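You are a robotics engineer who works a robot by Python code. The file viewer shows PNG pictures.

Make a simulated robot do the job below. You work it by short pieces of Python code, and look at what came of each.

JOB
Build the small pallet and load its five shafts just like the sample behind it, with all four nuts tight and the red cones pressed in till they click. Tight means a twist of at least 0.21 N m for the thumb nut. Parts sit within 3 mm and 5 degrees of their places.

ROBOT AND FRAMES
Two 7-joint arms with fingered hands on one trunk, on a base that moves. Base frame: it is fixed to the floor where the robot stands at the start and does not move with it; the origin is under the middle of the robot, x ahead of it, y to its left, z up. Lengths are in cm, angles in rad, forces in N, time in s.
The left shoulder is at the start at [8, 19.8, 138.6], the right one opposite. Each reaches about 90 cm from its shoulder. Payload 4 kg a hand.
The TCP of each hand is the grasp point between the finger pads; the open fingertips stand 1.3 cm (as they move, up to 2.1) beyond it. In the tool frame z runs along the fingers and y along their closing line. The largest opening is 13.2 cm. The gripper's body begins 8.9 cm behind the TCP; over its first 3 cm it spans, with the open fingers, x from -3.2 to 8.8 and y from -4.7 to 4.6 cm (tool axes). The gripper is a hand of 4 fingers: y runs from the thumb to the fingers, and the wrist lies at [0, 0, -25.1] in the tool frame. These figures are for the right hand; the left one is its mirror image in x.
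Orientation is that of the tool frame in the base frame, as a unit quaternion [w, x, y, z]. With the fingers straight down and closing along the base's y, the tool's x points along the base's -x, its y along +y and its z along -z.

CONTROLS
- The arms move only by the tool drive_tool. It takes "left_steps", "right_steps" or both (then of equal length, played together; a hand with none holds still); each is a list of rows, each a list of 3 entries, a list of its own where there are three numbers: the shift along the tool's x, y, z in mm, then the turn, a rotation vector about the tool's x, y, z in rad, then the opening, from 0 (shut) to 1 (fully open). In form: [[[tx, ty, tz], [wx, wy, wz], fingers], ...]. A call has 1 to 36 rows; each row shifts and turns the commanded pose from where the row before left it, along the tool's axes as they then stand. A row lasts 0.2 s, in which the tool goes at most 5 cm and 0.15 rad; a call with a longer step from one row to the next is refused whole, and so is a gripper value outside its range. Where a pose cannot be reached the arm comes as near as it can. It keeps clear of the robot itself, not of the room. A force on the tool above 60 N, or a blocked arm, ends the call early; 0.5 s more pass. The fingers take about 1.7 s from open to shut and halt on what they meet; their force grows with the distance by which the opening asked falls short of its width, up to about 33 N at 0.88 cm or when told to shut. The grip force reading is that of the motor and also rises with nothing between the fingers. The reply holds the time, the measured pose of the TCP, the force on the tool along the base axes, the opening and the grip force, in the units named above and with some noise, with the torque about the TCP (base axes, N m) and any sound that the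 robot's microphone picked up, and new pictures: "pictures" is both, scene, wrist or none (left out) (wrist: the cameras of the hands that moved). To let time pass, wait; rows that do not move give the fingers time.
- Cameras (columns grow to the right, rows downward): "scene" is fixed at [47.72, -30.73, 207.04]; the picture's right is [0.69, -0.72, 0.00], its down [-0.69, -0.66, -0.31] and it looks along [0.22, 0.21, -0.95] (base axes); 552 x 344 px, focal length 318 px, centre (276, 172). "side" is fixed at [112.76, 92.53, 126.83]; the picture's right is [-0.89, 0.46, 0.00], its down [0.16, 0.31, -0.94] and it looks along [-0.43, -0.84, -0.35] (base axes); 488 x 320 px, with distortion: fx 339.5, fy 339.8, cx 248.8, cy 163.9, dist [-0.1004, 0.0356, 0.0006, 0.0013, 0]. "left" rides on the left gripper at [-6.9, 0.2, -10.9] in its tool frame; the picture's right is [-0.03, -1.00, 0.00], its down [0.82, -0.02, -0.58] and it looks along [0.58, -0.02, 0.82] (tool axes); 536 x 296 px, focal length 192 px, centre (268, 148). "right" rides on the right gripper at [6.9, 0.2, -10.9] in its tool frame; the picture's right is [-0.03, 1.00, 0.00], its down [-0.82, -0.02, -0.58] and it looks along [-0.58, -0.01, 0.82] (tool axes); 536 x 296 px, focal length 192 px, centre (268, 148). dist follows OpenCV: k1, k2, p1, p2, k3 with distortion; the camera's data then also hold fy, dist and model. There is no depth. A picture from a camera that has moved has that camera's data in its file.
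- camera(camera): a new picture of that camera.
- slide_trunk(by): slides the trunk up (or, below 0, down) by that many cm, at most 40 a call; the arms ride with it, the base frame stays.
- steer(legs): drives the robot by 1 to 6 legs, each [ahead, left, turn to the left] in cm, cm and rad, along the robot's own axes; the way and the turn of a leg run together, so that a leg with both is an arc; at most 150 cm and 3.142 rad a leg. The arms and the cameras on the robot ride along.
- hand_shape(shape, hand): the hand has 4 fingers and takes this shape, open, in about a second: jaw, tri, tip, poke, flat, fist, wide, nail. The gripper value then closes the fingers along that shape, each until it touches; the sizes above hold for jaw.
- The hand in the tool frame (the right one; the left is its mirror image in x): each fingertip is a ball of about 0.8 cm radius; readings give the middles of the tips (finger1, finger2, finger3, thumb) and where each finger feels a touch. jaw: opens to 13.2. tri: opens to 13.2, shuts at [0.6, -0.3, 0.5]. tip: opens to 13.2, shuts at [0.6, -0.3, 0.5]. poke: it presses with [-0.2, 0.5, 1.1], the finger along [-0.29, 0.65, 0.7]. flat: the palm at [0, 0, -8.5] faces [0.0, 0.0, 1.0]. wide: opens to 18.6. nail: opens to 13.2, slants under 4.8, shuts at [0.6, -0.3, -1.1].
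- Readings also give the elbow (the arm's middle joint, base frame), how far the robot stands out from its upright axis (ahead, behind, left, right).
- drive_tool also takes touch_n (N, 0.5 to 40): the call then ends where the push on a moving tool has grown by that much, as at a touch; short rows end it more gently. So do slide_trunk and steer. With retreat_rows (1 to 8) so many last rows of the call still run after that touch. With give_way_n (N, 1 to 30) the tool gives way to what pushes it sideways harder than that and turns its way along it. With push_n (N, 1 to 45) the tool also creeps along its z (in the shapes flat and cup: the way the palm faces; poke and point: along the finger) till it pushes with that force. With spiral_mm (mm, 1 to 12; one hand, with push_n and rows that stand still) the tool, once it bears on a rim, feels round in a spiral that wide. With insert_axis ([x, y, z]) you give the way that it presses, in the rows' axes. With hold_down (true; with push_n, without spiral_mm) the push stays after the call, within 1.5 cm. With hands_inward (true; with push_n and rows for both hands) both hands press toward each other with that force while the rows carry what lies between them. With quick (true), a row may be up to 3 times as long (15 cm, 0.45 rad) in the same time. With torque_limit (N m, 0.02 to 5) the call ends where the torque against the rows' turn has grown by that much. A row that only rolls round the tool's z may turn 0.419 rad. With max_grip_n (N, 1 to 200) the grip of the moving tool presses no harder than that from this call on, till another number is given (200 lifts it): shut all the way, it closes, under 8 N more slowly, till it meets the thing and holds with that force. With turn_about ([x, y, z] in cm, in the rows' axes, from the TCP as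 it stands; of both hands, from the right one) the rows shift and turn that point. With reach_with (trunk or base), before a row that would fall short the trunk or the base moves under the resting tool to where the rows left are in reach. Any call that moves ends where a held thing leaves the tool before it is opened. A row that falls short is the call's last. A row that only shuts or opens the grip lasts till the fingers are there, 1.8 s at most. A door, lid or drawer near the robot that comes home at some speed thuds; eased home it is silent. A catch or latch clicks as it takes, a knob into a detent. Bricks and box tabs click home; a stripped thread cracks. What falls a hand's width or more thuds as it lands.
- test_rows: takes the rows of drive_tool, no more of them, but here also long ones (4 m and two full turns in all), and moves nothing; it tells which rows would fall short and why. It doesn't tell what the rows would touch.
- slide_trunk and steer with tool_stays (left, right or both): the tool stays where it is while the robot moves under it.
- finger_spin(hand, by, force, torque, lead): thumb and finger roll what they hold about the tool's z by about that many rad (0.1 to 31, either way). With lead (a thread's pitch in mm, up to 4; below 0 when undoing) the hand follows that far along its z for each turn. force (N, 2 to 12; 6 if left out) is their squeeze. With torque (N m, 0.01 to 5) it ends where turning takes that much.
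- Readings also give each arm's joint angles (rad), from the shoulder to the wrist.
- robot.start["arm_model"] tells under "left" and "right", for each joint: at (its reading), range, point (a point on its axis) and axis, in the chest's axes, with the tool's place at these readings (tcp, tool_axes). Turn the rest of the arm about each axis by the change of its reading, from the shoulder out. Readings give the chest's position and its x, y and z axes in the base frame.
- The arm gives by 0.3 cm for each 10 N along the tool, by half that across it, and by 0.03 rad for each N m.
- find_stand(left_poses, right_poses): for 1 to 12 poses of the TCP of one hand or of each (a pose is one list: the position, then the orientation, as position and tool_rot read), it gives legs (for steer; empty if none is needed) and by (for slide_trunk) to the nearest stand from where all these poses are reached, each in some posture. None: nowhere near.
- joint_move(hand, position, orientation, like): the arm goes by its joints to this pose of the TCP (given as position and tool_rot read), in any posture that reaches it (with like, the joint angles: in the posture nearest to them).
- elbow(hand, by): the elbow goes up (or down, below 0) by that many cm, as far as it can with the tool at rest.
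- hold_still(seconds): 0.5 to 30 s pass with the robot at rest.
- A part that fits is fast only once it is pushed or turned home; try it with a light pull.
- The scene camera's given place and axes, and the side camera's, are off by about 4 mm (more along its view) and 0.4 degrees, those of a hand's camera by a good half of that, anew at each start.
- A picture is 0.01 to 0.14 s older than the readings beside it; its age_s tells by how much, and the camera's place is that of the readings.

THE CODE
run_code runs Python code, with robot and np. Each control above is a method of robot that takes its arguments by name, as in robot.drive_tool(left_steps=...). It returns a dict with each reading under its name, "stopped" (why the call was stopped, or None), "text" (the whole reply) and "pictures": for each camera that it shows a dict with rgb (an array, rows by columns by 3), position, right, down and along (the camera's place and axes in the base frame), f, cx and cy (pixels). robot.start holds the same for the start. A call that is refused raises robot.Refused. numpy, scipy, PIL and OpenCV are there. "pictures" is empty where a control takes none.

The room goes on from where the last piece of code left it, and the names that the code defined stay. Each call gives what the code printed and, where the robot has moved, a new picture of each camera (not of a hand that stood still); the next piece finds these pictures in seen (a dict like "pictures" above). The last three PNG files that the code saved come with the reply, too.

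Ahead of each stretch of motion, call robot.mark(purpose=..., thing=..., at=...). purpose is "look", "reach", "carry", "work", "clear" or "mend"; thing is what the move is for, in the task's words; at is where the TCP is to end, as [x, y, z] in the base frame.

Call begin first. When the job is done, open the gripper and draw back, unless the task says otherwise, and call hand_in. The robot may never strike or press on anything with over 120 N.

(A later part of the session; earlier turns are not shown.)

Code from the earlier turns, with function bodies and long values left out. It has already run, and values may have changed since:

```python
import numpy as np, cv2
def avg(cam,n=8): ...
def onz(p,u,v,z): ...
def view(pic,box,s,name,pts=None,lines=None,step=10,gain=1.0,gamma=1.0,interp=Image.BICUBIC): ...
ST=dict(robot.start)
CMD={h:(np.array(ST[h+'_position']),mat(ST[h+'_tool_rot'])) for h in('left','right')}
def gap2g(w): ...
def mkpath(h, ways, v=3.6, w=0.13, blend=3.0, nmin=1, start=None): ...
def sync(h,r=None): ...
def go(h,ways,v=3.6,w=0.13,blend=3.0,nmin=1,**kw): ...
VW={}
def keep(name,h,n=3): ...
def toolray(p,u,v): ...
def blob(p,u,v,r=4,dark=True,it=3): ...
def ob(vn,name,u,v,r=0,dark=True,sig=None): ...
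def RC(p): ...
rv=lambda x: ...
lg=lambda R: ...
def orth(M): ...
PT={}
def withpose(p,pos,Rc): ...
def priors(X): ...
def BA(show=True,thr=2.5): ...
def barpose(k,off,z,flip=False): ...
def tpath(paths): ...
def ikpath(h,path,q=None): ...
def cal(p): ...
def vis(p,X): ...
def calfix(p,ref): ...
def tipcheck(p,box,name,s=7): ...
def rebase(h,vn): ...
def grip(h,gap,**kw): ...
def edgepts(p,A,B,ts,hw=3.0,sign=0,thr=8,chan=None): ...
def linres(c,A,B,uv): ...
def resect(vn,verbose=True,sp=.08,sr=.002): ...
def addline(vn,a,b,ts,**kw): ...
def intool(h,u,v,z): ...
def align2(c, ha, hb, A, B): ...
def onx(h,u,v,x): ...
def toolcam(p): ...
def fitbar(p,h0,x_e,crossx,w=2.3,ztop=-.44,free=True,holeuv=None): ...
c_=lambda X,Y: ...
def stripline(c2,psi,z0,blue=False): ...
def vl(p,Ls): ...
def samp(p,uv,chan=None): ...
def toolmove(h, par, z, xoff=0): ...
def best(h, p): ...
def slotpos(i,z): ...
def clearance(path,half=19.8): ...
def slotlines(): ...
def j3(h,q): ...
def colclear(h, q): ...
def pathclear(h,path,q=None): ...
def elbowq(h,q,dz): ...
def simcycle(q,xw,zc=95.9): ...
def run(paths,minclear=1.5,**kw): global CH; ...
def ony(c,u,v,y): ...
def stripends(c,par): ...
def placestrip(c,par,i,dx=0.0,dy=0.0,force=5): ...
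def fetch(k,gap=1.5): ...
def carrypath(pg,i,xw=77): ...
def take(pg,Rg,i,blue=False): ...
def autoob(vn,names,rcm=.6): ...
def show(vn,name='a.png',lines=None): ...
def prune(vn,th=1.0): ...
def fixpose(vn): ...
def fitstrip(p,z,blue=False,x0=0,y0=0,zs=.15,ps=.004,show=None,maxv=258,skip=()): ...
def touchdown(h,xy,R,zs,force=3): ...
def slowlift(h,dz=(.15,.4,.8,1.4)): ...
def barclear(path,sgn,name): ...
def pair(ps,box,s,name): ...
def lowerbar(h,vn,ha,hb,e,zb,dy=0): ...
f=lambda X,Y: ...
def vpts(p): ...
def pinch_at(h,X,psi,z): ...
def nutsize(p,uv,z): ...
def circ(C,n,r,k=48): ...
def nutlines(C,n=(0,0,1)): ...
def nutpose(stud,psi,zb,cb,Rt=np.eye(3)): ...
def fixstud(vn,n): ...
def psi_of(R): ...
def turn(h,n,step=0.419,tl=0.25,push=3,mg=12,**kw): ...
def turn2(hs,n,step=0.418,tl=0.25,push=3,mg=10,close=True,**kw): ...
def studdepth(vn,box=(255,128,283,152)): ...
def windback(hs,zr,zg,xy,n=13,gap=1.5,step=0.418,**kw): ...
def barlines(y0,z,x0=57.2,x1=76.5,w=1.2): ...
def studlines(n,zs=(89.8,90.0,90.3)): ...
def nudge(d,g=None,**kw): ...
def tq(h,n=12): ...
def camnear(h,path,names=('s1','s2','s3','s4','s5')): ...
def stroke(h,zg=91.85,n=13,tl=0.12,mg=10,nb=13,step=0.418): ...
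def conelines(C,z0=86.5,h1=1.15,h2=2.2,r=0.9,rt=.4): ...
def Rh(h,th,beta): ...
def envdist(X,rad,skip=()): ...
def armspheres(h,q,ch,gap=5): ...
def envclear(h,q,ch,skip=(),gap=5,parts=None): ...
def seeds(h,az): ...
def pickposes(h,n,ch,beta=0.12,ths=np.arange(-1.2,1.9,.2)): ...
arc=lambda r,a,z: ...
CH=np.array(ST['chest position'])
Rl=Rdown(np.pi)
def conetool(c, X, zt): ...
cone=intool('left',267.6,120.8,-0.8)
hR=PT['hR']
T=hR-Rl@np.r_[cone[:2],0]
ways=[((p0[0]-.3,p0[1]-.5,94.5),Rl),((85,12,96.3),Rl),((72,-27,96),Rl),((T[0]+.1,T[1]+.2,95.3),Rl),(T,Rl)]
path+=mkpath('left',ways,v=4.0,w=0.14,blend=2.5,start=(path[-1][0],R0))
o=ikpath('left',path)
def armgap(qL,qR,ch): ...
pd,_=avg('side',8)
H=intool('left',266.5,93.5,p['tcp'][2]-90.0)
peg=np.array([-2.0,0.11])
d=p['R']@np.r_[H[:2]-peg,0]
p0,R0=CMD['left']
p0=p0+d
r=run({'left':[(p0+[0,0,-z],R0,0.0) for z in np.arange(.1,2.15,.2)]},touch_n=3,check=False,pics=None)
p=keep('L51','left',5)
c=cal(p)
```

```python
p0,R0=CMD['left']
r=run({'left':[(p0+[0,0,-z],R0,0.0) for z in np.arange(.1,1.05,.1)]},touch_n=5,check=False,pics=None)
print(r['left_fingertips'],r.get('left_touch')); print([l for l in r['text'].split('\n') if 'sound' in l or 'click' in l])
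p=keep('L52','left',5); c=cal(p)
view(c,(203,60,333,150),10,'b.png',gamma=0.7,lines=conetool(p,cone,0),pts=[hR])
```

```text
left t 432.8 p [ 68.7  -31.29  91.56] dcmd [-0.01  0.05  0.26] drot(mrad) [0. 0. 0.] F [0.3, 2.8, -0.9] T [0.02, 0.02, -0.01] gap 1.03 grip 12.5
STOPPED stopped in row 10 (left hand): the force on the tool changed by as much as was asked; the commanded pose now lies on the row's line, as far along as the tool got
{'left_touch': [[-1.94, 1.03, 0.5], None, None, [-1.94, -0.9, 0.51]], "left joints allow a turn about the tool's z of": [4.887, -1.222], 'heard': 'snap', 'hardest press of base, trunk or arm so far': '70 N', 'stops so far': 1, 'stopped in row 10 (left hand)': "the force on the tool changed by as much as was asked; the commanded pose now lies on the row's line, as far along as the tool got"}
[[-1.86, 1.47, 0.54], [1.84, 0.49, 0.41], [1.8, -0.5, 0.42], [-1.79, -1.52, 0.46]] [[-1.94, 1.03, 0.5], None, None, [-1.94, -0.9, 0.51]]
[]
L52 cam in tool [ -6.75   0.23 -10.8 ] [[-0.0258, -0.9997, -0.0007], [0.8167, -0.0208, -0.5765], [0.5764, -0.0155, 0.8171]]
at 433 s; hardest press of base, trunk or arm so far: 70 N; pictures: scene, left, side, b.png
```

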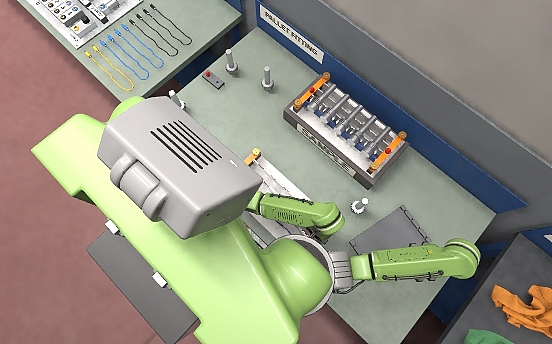

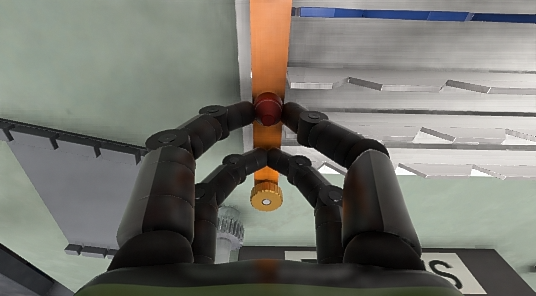

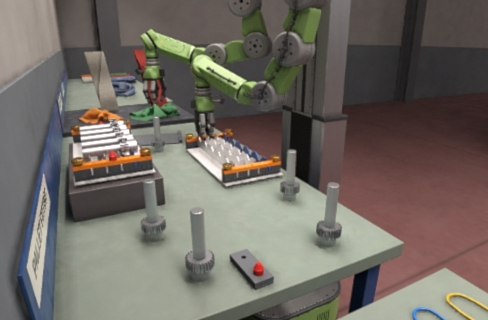

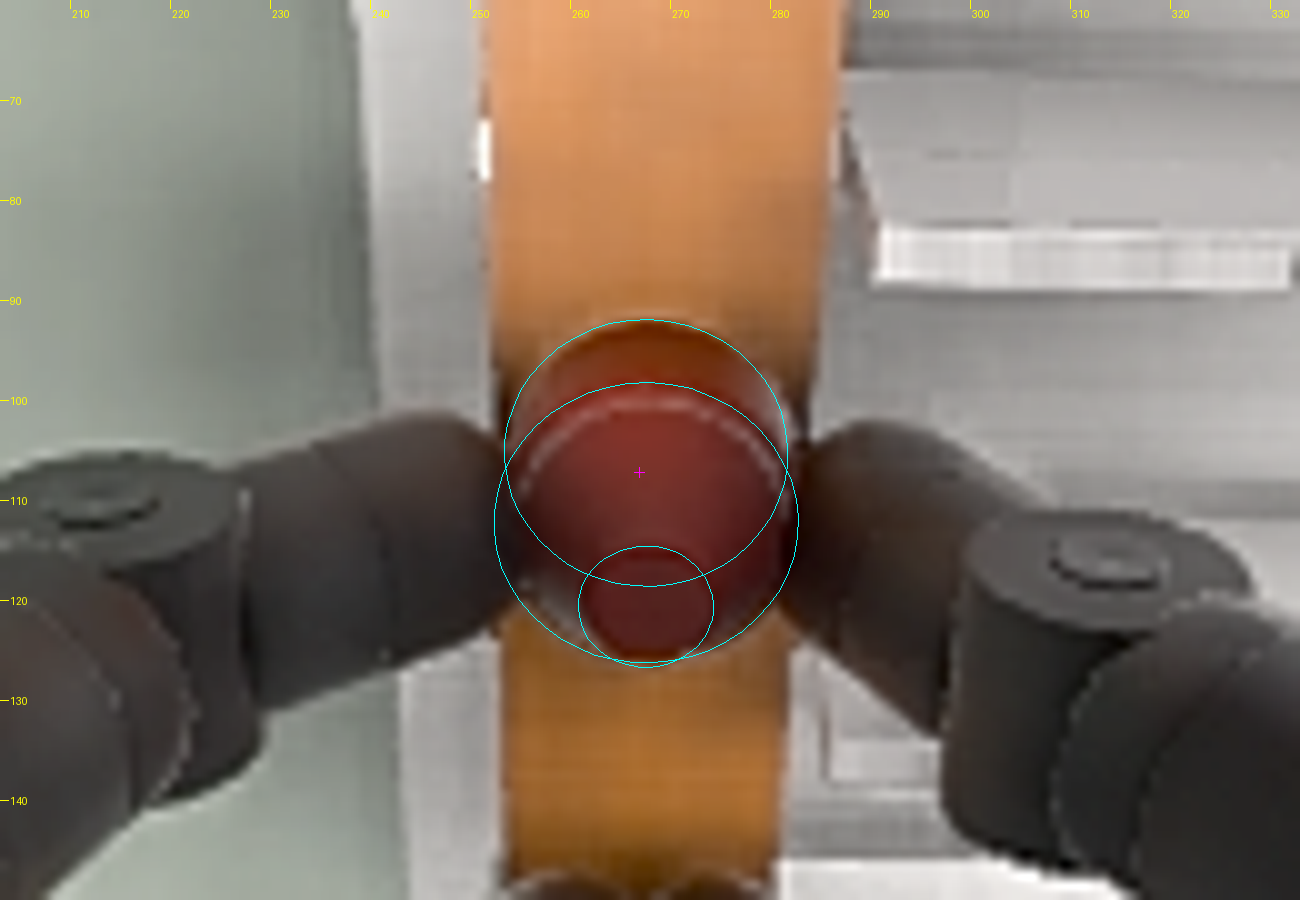

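```python
robot.mark(purpose='work',thing='red cone: press home and try with a light pull',at=[68.7,-31.3,91.4])
p0,R0=CMD['left']
r=run({'left':[(p0+[0,0,-z],R0,0.0) for z in (.1,.2,.3,.3,.3)]},check=False,pics=None)
print(r['left_fingertips'],r.get('left_touch'))
pa=keep('L53','left',3)
r=run({'left':[(p0+[0,0,z],R0,0.0) for z in (-.1,.05,.15,.15,.15)]},check=False,pics=None)
print(r['left_fingertips'],r.get('left_touch'))
pb=keep('L54','left',3)
pair([pa,pb],(233,70,303,140),10,'a.png')
```

```text
left t 433.8 p [ 68.86 -31.52  91.47] dcmd [ 0.16 -0.23  0.21] drot(mrad) [ 0.  2. -2.] F [1.4, 4.3, 6.5] T [0.06, 0.1, -0.09] gap 1.04 grip 13.6
{'left_mean force': [2.22, 4.68, 5.35], 'left_touch': [[-1.89, 1.0, 0.35], None, None, [-1.92, -0.95, 0.58]], 'right_mean force': [0.0, 0.11, -0.24], "left joints allow a turn about the tool's z of": [4.887, -1.222], 'hardest press of base, trunk or arm so far': '70 N', 'stops so far': 1}
[[-1.85, 1.48, 0.4], [1.84, 0.49, 0.41], [1.8, -0.5, 0.42], [-1.79, -1.52, 0.46]] [[-1.89, 1.0, 0.35], None, None, [-1.92, -0.95, 0.58]]
L53 cam in tool [ -6.89   0.04 -10.9 ] [[-0.0278, -0.9996, 0.0011], [0.8155, -0.0233, -0.5783], [0.5781, -0.0153, 0.8158]]
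left t 434.9 p [ 68.74 -31.52  91.56] dcmd [ 0.04 -0.23 -0.15] drot(mrad) [ 2. -2. -0.] F [1.4, 2.2, -5.3] T [0.03, -0.09, -0.02] gap 1.0 grip 14.1
{'left_mean force': [1.64, 1.56, -4.61], 'left_touch': [[-1.93, 1.01, 0.52], None, None, [-1.93, -1.03, 0.54]], 'right_mean force': [0.05, 0.42, -0.2], "left joints allow a turn about the tool's z of": [4.887, -1.222], 'hardest press of base, trunk or arm so far': '70 N', 'stops so far': 1}
[[-1.83, 1.46, 0.47], [1.84, 0.49, 0.41], [1.8, -0.5, 0.42], [-1.79, -1.52, 0.46]] [[-1.93, 1.01, 0.52], None, None, [-1.93, -1.03, 0.54]]
L54 cam in tool [ -6.87   0.02 -11.02] [[-0.0267, -0.9997, -0.0005], [0.8153, -0.0215, -0.5787], [0.5784, -0.0158, 0.8155]]
at 435 s; hardest press of base, trunk or arm so far: 70 N; pictures: scene, side, a.png
```

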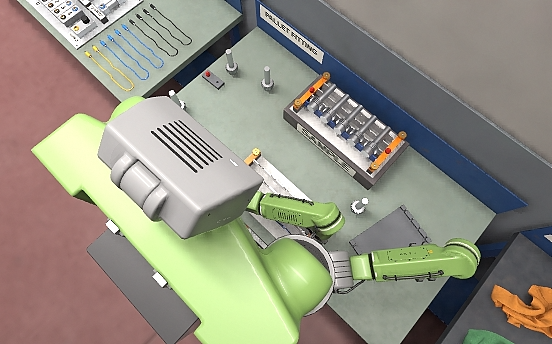

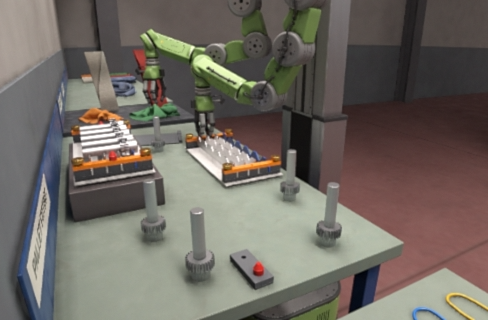

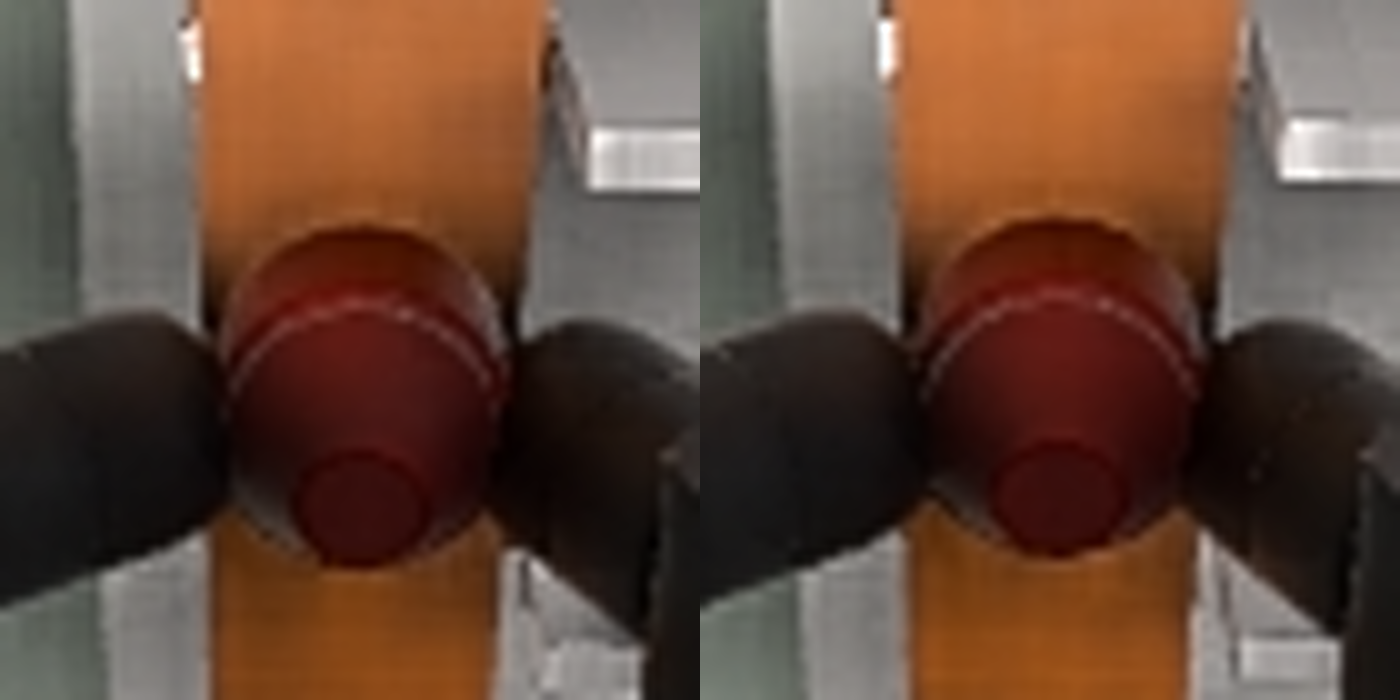

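```python
robot.mark(purpose='clear',thing='red cone in the right bar',at=[68.8,-31.3,95])
p0,R0=CMD['left']; g=gap2g(3.0)
r=run({'left':[(p0+[0,0,-.1],R0,g),(p0+[0,0,.8],R0,g),(p0+[0,0,2.4],R0,g),(p0+[0,0,3.6],R0,g)]},check=False,pics=None,quiet=True)
pa=keep('L55','left',3); view(cal(pa),(203,40,333,150),8,'c.png',gamma=0.7,lines=conelines(hR,z0=90.0,r=.97))
c1=onz(cal(VW['L47']),352.3,117.5,88.8); print(c1,PT['c1'])
view(cal(VW['L47']),(320,80,390,135),12,'a.png',lines=conelines(PT['c1'],z0=86.63,r=.97))
```

```text
L55 cam in tool [ -6.85   0.12 -10.87] [[-0.0288, -0.9996, 0.0015], [0.8162, -0.0244, -0.5772], [0.577, -0.0153, 0.8166]]
[87.73 47.23 88.8 ] [87.66 47.88 88.7 ]
at 436 s; hardest press of base, trunk or arm so far: 70 N; pictures: scene, left, side, c.png, a.png
```

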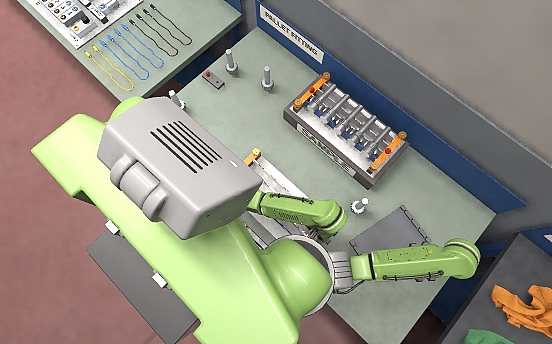

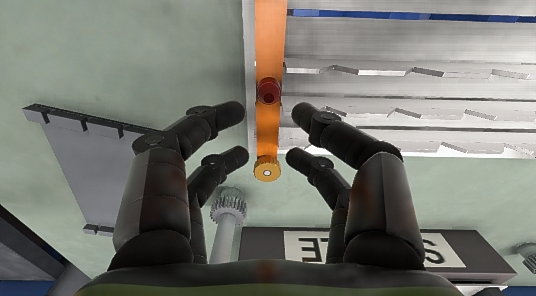

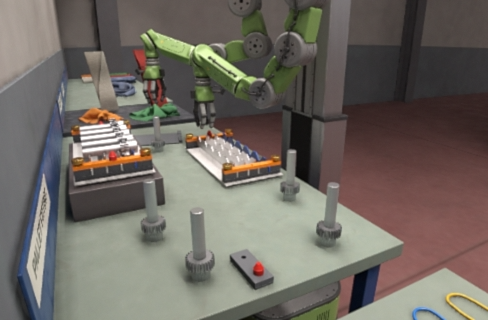

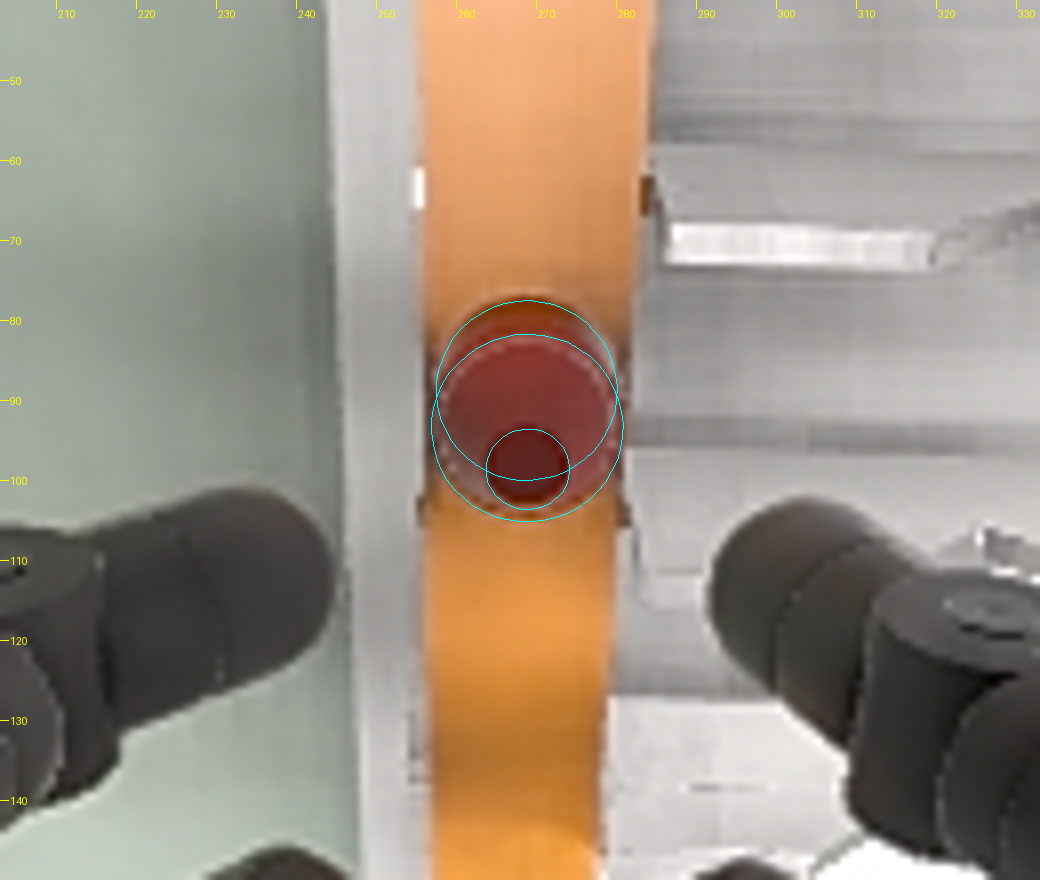

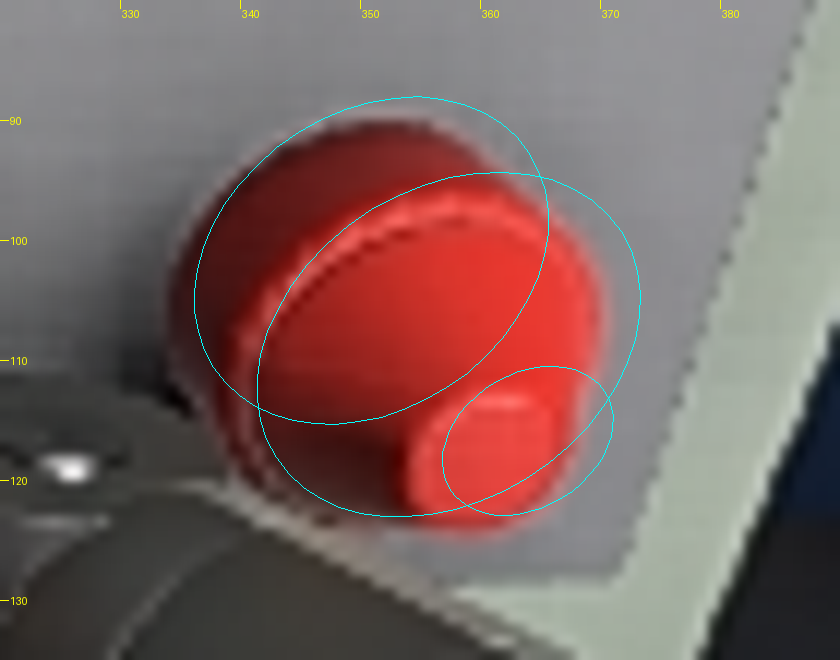

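```python
c1=onz(cal(VW['L47']),360.3,118.5,88.8); print(c1); PT['c1']=c1
ways=[((72,-26,96.3),Rl,gap2g(3.0)),((85.5,12,96.3),Rl),((89,40,94.5),Rl),((c1[0]+1.8,c1[1],92.5),Rl),((c1[0]+1.8,c1[1],90.3),Rl)]
path=mkpath('left',ways,v=4.4,w=0.14,blend=2.5)
o=ikpath('left',path); print(np.round([colclear('left',q) for q,_,_ in o],1)); print([float(envclear('left',q,CH,('holder',),gap=3)[0]) for q,_,_ in o]); print(tpath({'left':path}))
robot.mark(purpose='reach',thing='second red cone',at=[c1[0]+1.8,c1[1],88.1])
r=run({'left':path},pics=None)
p=keep('L56','left',5); c=cal(p)
view(c,(203,60,333,150),10,'b.png',gamma=0.7,lines=conelines(c1,z0=86.63,r=.97))
```

```text
[87.79 47.72 88.8 ]
[12.4 12.2 11.7 11.1 10.1  8.9  7.3  5.8  4.6  4.6  5.8  7.1  8.4  9.7 11.2 13.  14.9 17.1 19.4 21.7 22.3]
[1.9, 2.5, 2.7, 2.7, 2.7, 2.7, 2.7, 3.1, 4.0, 5.1, 6.3, 6.7, 7.3, 9.3, 9.0, 6.9, 4.5, 4.2, 3.8, 3.3, 3.0]
every row is in reach
left t 441.0 p [89.41 47.86 90.27] dcmd [-0.18  0.14 -0.03] drot(mrad) [-2. -2.  4.] F [-0.9, -0.2, 1.3] T [0.01, -0.01, 0.0] gap 2.97 grip 0.1
{"left joints allow a turn about the tool's z of": [3.316, -2.793], 'hardest press of base, trunk or arm so far': '70 N', 'stops so far': 1}
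L56 cam in tool [ -7.01   0.14 -10.99] [[-0.0258, -0.9997, -0.0026], [0.8163, -0.0196, -0.5772], [0.577, -0.017, 0.8166]]
at 441 s; hardest press of base, trunk or arm so far: 70 N; pictures: scene, left, side, b.png
```

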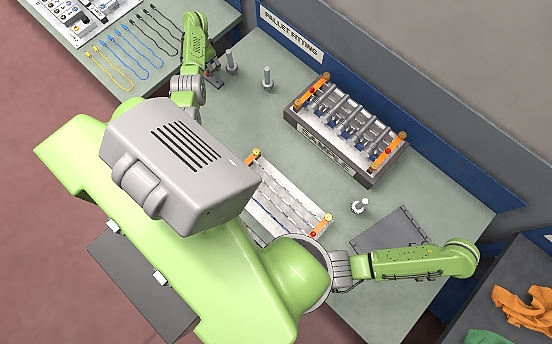

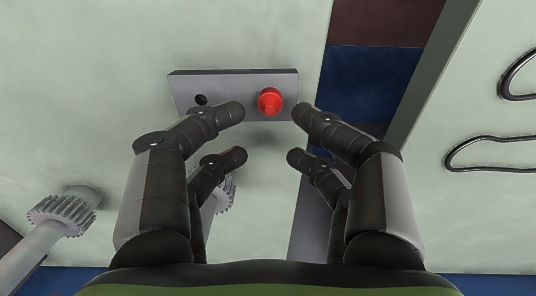

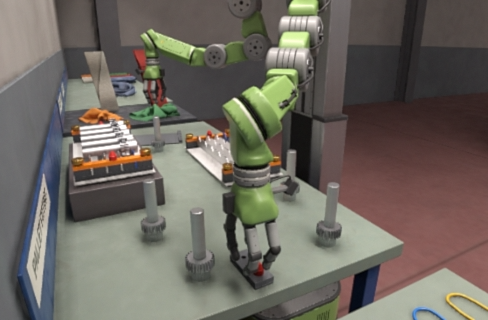

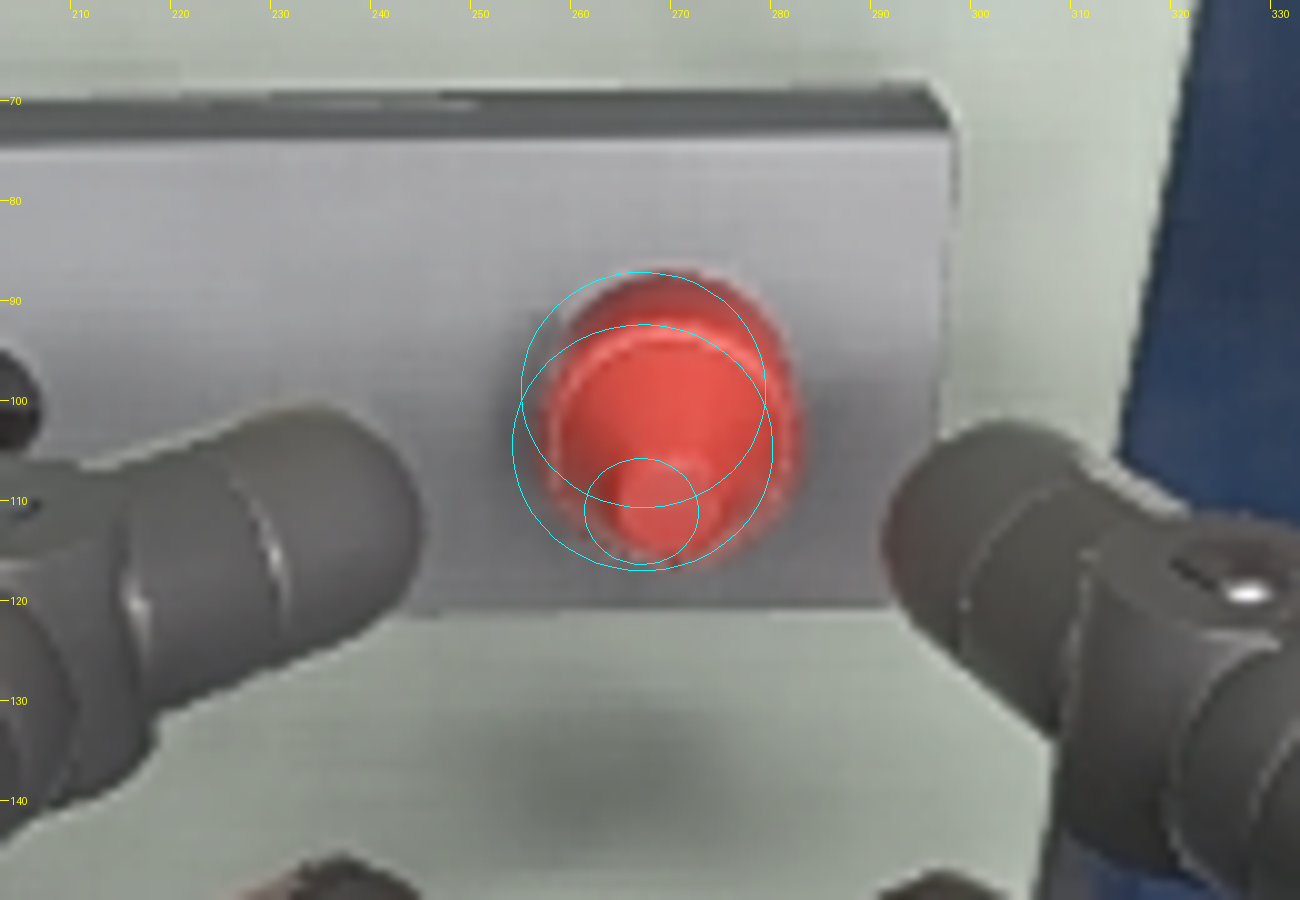

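```python
X=intool('left',270.1,110.8,p['tcp'][2]-88.8); print(X)
d=p['R']@np.r_[X[0]+1.72,X[1]-0.03,0]; print(d)
p0,R0=CMD['left']; zo=p['tcp'][2]-p0[2]; tgt=p0+d
path=[(np.r_[tgt[:2],z-zo],R0,gap2g(g)) for z,g in [(89.7,2.9),(89.0,2.8),(88.4,2.7),(88.08,2.6)]]
r=run({'left':path},check=False,pics=None)
p=keep('L57','left',5); c=cal(p); print(r.get('left_touch'))
view(c,(203,70,333,160),10,'b.png',gamma=0.7,lines=conetool(p,(-1.85,0.03,p['tcp'][2]-88.8),0))
```

```text
[-1.65 -0.07  1.47]
[ 0.07  0.1  -0.  ]
left t 442.8 p [89.3  47.76 88.25] dcmd [-0.35 -0.06  0.14] drot(mrad) [-2.  0.  4.] F [0.0, 0.3, -0.7] T [0.0, 0.0, 0.01] gap 2.48 grip 0.1
{"left joints allow a turn about the tool's z of": [3.316, -2.793], 'hardest press of base, trunk or arm so far': '70 N', 'stops so far': 1}
L57 cam in tool [ -6.87   0.1  -10.73] [[-0.026, -0.9996, 0.0006], [0.8159, -0.0216, -0.5777], [0.5776, -0.0146, 0.8162]]
None
at 443 s; hardest press of base, trunk or arm so far: 70 N; pictures: scene, left, side, b.png
```

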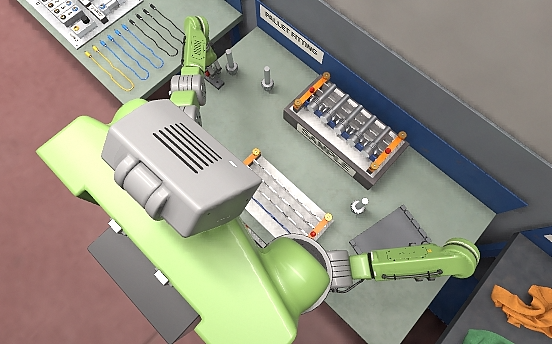

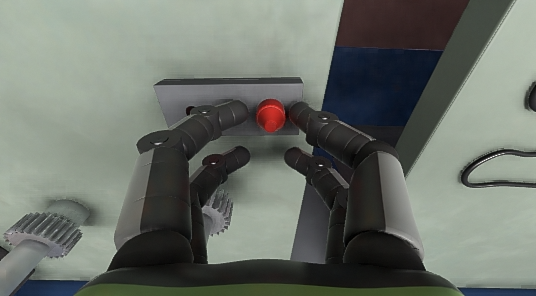

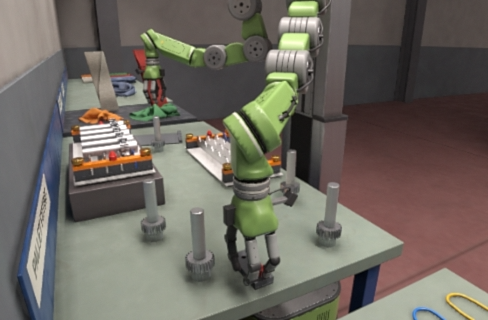

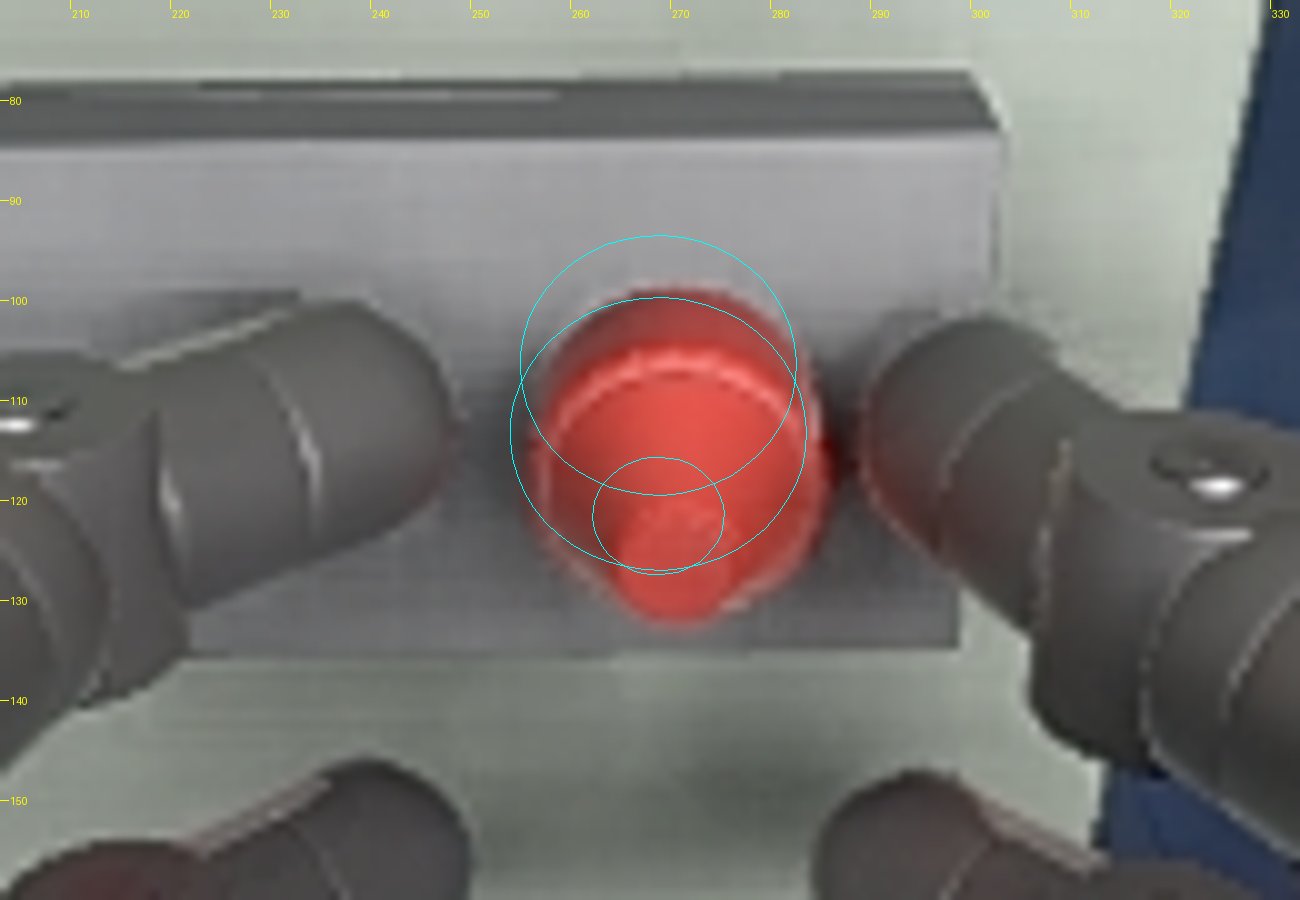

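```python
X=intool('left',270.6,126.6,p['tcp'][2]-88.8); print(X)
d=p['R']@np.r_[X[0]+1.83,X[1]-0.03,0]; print(d)
p0,R0=CMD['left']; p1=p0+d+[0,0,-.14]
r=run({'left':[(p1,R0,gap2g(2.5)),(p1,R0,0.0),(p1,R0,0.0),(p1,R0,0.0)]},check=False,pics=None,max_grip_n=14); print(r['left_fingertips'],r.get('left_touch'))
p=keep('L58','left',5); c=cal(p)
view(c,(203,70,333,160),10,'b.png',gamma=0.7,lines=conetool(p,(-1.85,0.03,p['tcp'][2]-88.8),0))
```

```text
[-1.52 -0.09 -0.55]
[ 0.31  0.12 -0.  ]
left t 444.5 p [89.47 48.07 87.99] dcmd [-0.5   0.13  0.02] drot(mrad) [-2.  2.  6.] F [-0.1, 0.0, 1.1] T [0.03, 0.06, 0.0] gap 0.95 grip 10.0
{'left_mean force': [0.03, 0.06, 1.58], 'left_touch': [[-1.84, 1.12, 0.41], None, None, [-1.67, -0.88, 0.51]], 'right_mean force': [-0.05, -0.01, 0.13], "left joints allow a turn about the tool's z of": [3.316, -2.793], 'hardest press of base, trunk or arm so far': '70 N', 'stops so far': 1}
[[-1.74, 1.56, 0.5], [1.84, 0.65, 0.42], [1.87, -0.54, 0.42], [-1.83, -1.43, 0.54]] [[-1.84, 1.12, 0.41], None, None, [-1.67, -0.88, 0.51]]
L58 cam in tool [ -6.83   0.33 -10.94] [[-0.0237, -0.9997, -0.0004], [0.8166, -0.019, -0.577], [0.5767, -0.0141, 0.8168]]
at 444 s; hardest press of base, trunk or arm so far: 70 N; pictures: scene, left, side, b.png
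```

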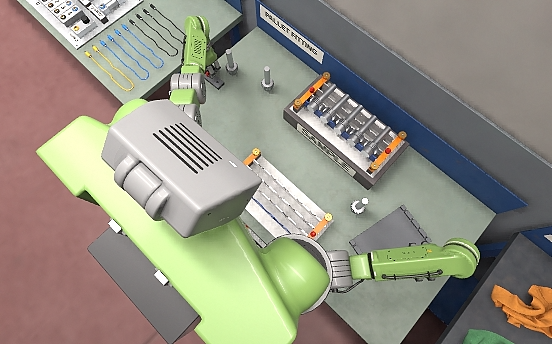

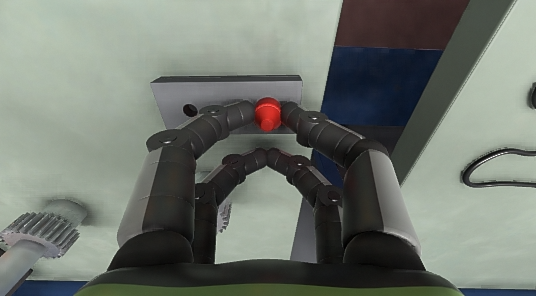

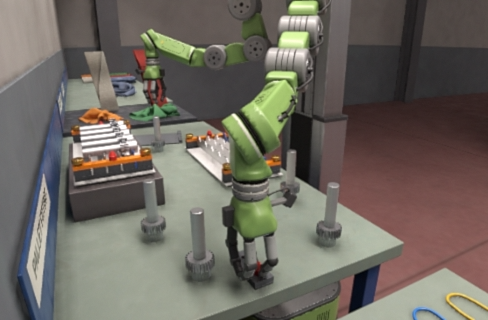

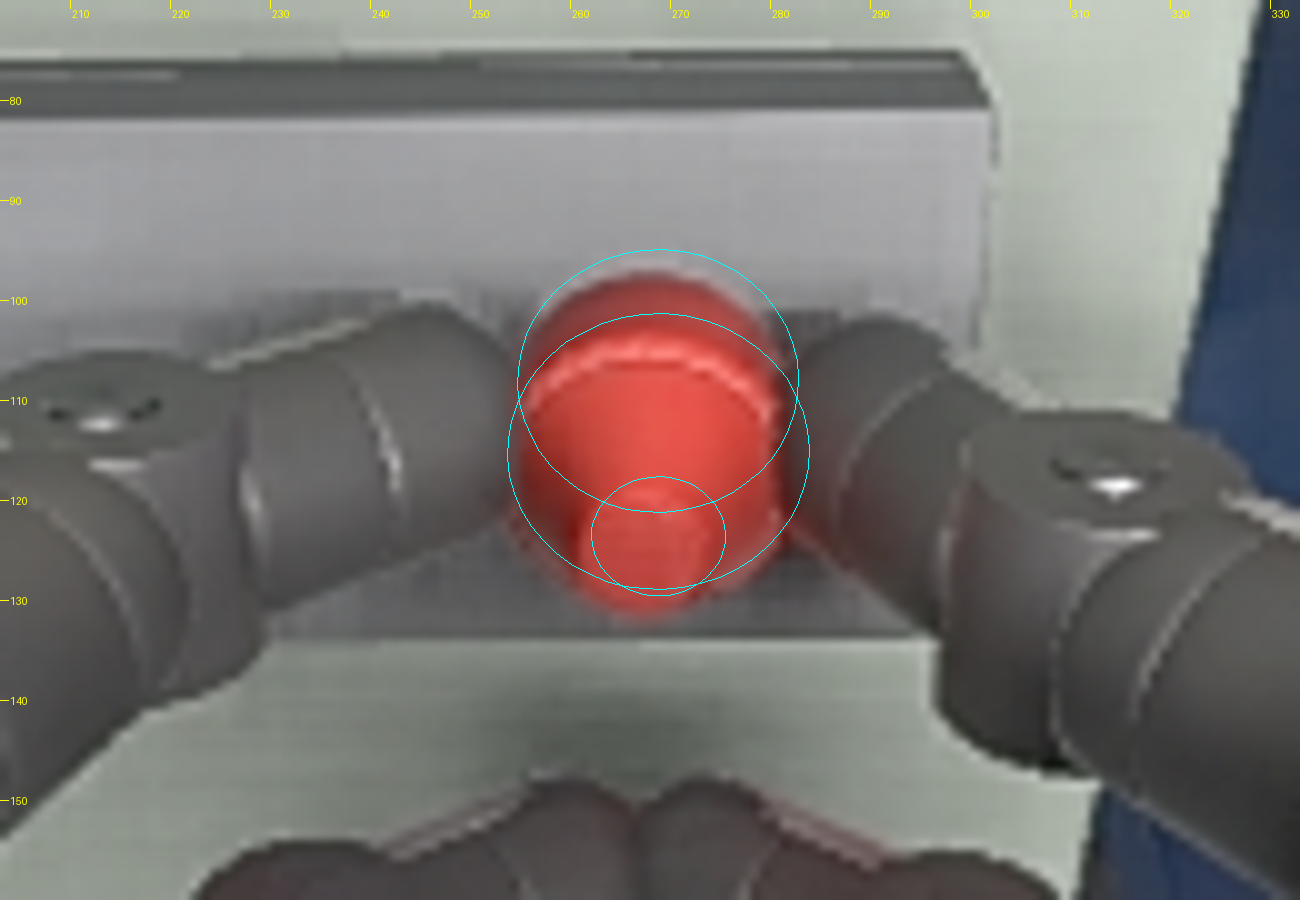

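```python
cone=intool('left',267.4,125.8,-0.8); print(cone)
hL=PT['hL']; p0,R0=CMD['left']; CH=np.array(ST['chest position']); print(CH)
path=slowlift('left',dz=(.2,.5,.9,1.4,2.0,2.8))
T=hL-Rl@np.r_[cone[:2],0]; T[2]=93.95; T[1]-=.08; print(T)
ways=[((p0[0]-.3,p0[1]-.5,94.5),Rl),((86.5,12,96.3),Rl),((80,4.6,96.3),Rl),((T[0]+.2,T[1]-.3,95.5),Rl),(T,Rl)]
path+=mkpath('left',ways,v=4.0,w=0.14,blend=2.0,start=(path[-1][0],R0))
o=ikpath('left',path); print(np.round([colclear('left',q) for q,_,_ in o],1)); print([float(envclear('left',q,CH,('holder',),gap=2)[0]) for q,_,_ in o]); print(tpath({'left':path}))
robot.mark(purpose='carry',thing='red cone to the left orange bar',at=list(np.round(T,1)))
r=run({'left':path},pics=None,minclear=1.8); print(r['left_fingertips'],r.get('left_touch'))
p=keep('L59','left',5); c=cal(p)
view(c,(203,50,333,150),10,'b.png',gamma=0.7,lines=conetool(p,cone,0),pts=[hL])
```

```text
[-1.7   0.11 -0.8 ]
[ 41.82 -13.52 139.35]
[68.6   5.71 93.95]
[22.9 22.8 22.6 22.5 22.3 22.1 21.4 19.7 17.4 15.5 13.7 12.1 10.7  9.4  8.2  7.2  5.8  3.8  2.8  2.5  2.5  2.4  2.2]
[1.9, 2.2, 2.6, 2.7, 2.9, 3.2, 3.2, 3.4, 4.2, 4.1, 5.4, 8.1, 9.3, 9.0, 6.6, 5.8, 6.9, 4.8, 3.0, 2.5, 2.2, 1.5, 0.4]
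every row is in reach
left t 450.2 p [68.47  5.36 93.91] dcmd [-0.13 -0.35 -0.04] drot(mrad) [0. 0. 6.] F [-0.3, 0.5, -0.6] T [0.02, 0.0, 0.0] gap 0.96 grip 6.7
{'left_touch': [[-1.58, 0.93, 0.53], None, None, [-1.79, -0.9, 0.46]], "left joints allow a turn about the tool's z of": [3.665, -2.618], 'hardest press of base, trunk or arm so far': '70 N', 'stops so far': 1}
[[-1.79, 1.6, 0.48], [1.84, 0.65, 0.42], [1.87, -0.54, 0.42], [-1.72, -1.49, 0.51]] [[-1.58, 0.93, 0.53], None, None, [-1.79, -0.9, 0.46]]
L59 cam in tool [ -6.75  -0.14 -10.97] [[-0.0229, -0.9997, 0.0005], [0.8161, -0.0189, -0.5775], [0.5774, -0.0129, 0.8163]]
at 450 s; hardest press of base, trunk or arm so far: 70 N; pictures: scene, left, side, b.png
```

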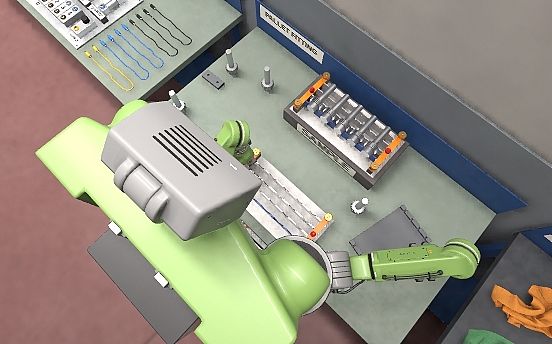

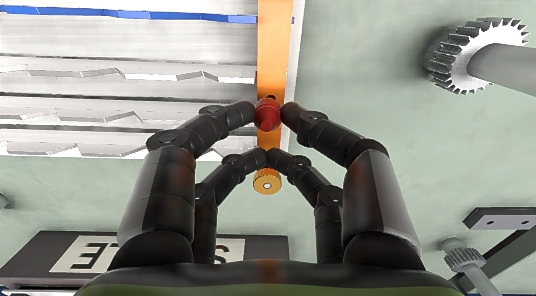

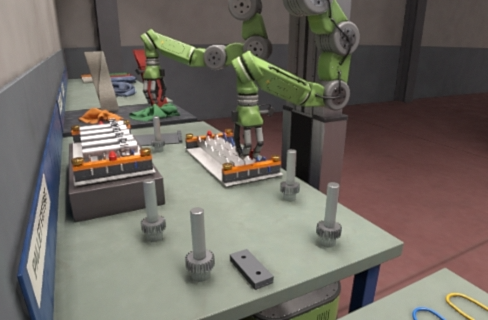

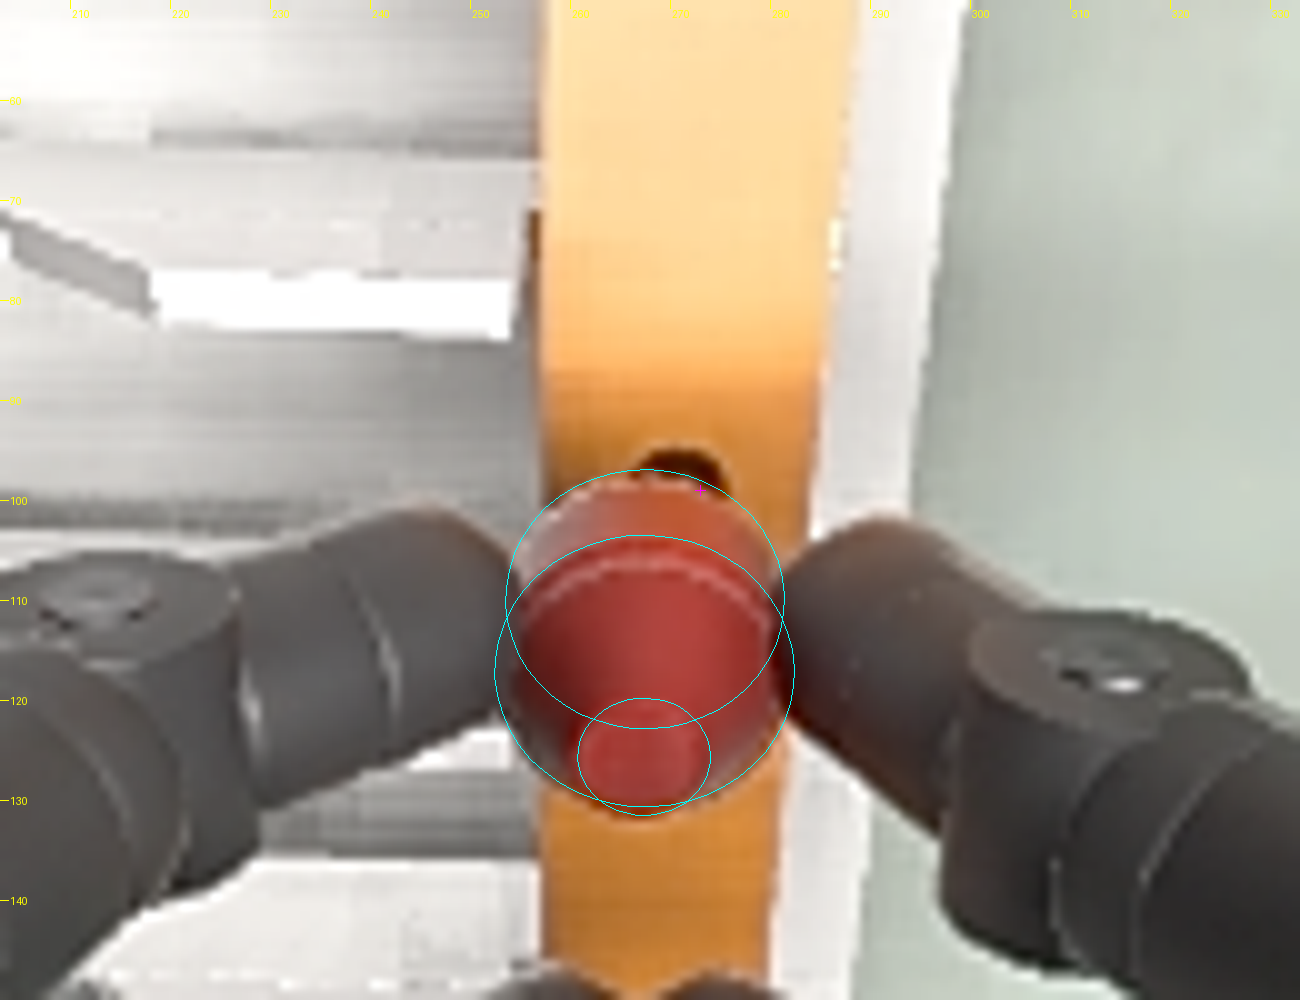

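```python
H=intool('left',270.7,99.7,p['tcp'][2]-90.0); print(H)
peg=np.array([-1.64,0.11]); d=p['R']@np.r_[H[:2]-peg,0]; print(d)
p0,R0=CMD['left']; p0=p0+d
r=run({'left':[(p0+[0,0,-z],R0,0.0) for z in (.15,.45,.75,1.0)]},check=False,pics=None)
p=keep('L60','left',4); c=cal(p)
view(c,(223,60,313,150),10,'b.png',gamma=0.7,lines=conetool(p,cone,0),pts=[hL])
print(intool('left',np.float64(267.5),np.float64(80),p['tcp'][2]-90))
```

```text
[-1.51 -0.14  3.91]
[0.13 0.25 0.  ]
left t 451.4 p [68.61  5.92 93.05] dcmd [-0.12 -0.05  0.1 ] drot(mrad) [0. 0. 6.] F [0.0, 0.6, -0.6] T [0.01, -0.04, 0.03] gap 0.96 grip 6.7
{'left_touch': [[-1.66, 1.02, 0.46], None, None, [-1.73, -0.92, 0.49]], "left joints allow a turn about the tool's z of": [3.84, -2.618], 'hardest press of base, trunk or arm so far': '70 N', 'stops so far': 1}
L60 cam in tool [ -6.83   0.31 -10.9 ] [[-0.0232, -0.9997, -0.0001], [0.8158, -0.0189, -0.578], [0.5779, -0.0135, 0.816]]
[-3.31  0.16  3.05]
at 451 s; hardest press of base, trunk or arm so far: 70 N; pictures: scene, left, side, b.png
```

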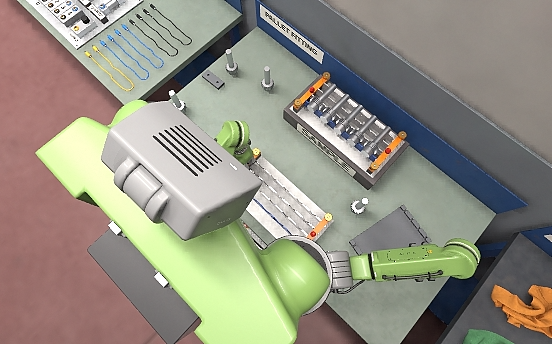

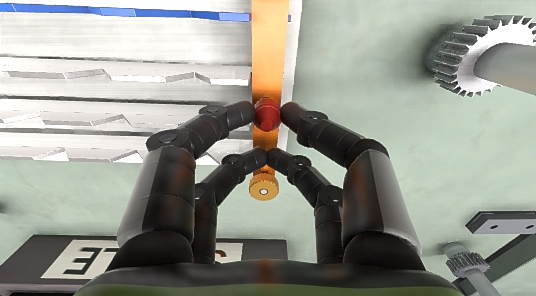

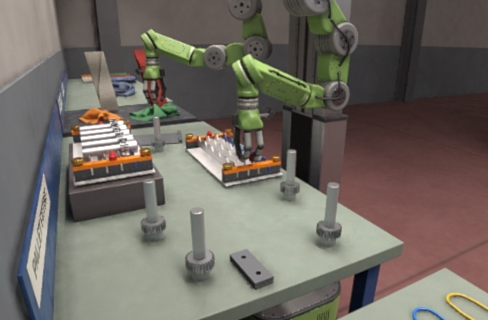

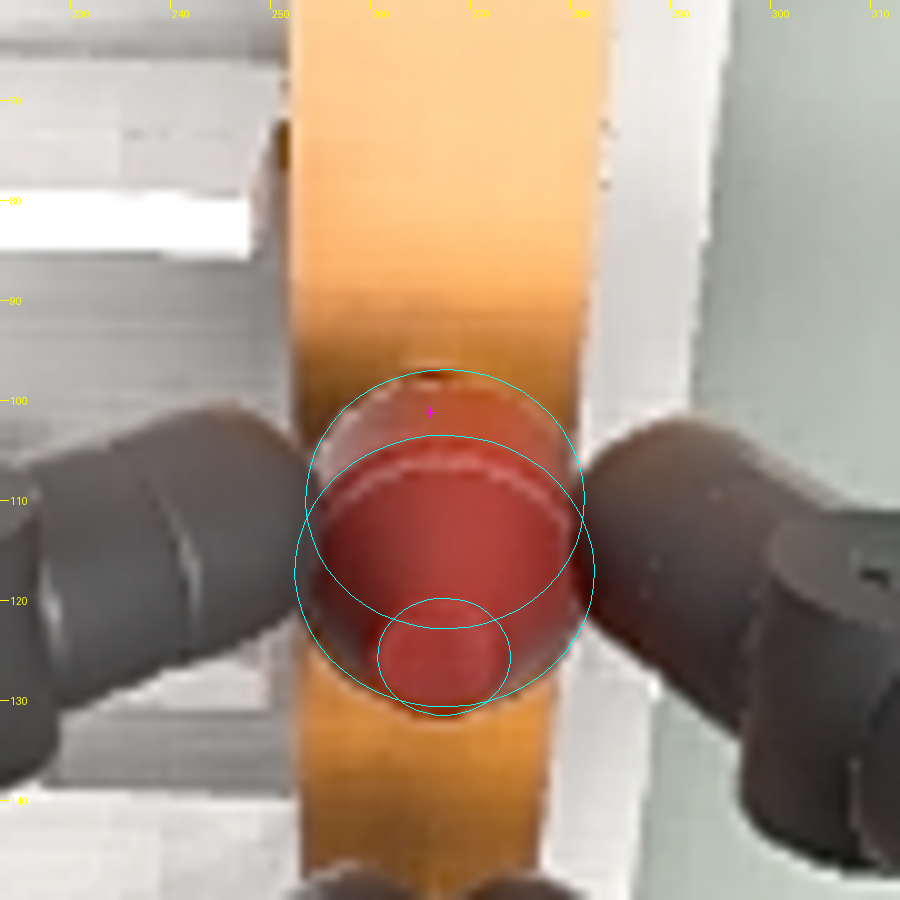

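```python
H=intool('left',266.2,102.1,3.05); print(H)
d=p['R']@np.r_[H[:2]-peg,0]*0.7; print(d)
p0,R0=CMD['left']; p0=p0+d
robot.mark(purpose='work',thing='red cone: press it in',at=[68.55,5.8,91.45])
r=run({'left':[(p0+[0,0,-z],R0,0.0) for z in np.arange(.15,1.75,.13)]},touch_n=7,check=False,pics=None)
print(r['left_fingertips'],r.get('left_touch'))
p=keep('L61','left',4); c=cal(p)
view(c,(223,60,313,150),10,'b.png',gamma=0.7,lines=conetool(p,cone,0),pts=[hL])
```

```text
[-1.65  0.22  3.05]
[-0.   -0.07  0.  ]
left t 454.9 p [68.12  5.7  91.52] dcmd [-0.6  -0.19  0.28] drot(mrad) [-2.  2.  6.] F [-8.5, -1.8, 6.0] T [-0.01, -0.11, -0.04] gap 0.68 grip 6.6
STOPPED stopped in row 13 (left hand): the force on the tool changed by as much as was asked; the commanded pose now lies on the row's line, as far along as the tool got
{'left_touch': [[-1.52, 0.86, 0.76], None, None, [-1.7, -0.89, 0.44]], "left joints allow a turn about the tool's z of": [3.84, -2.443], 'heard': 'snap', 'hardest press of base, trunk or arm so far': '70 N', 'stops so far': 1, 'stopped in row 13 (left hand)': "the force on the tool changed by as much as was asked; the commanded pose now lies on the row's line, as far along as the tool got"}
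[[-1.83, 1.08, 0.38], [1.84, 0.65, 0.42], [1.75, -0.39, 0.43], [-1.91, -1.11, 0.39]] [[-1.52, 0.86, 0.76], None, None, [-1.7, -0.89, 0.44]]
L61 cam in tool [ -6.87   0.14 -10.9 ] [[-0.0244, -0.9997, -0.0016], [0.8167, -0.019, -0.5767], [0.5765, -0.0154, 0.817]]
at 455 s; hardest press of base, trunk or arm so far: 70 N; pictures: scene, left, side, b.png
```

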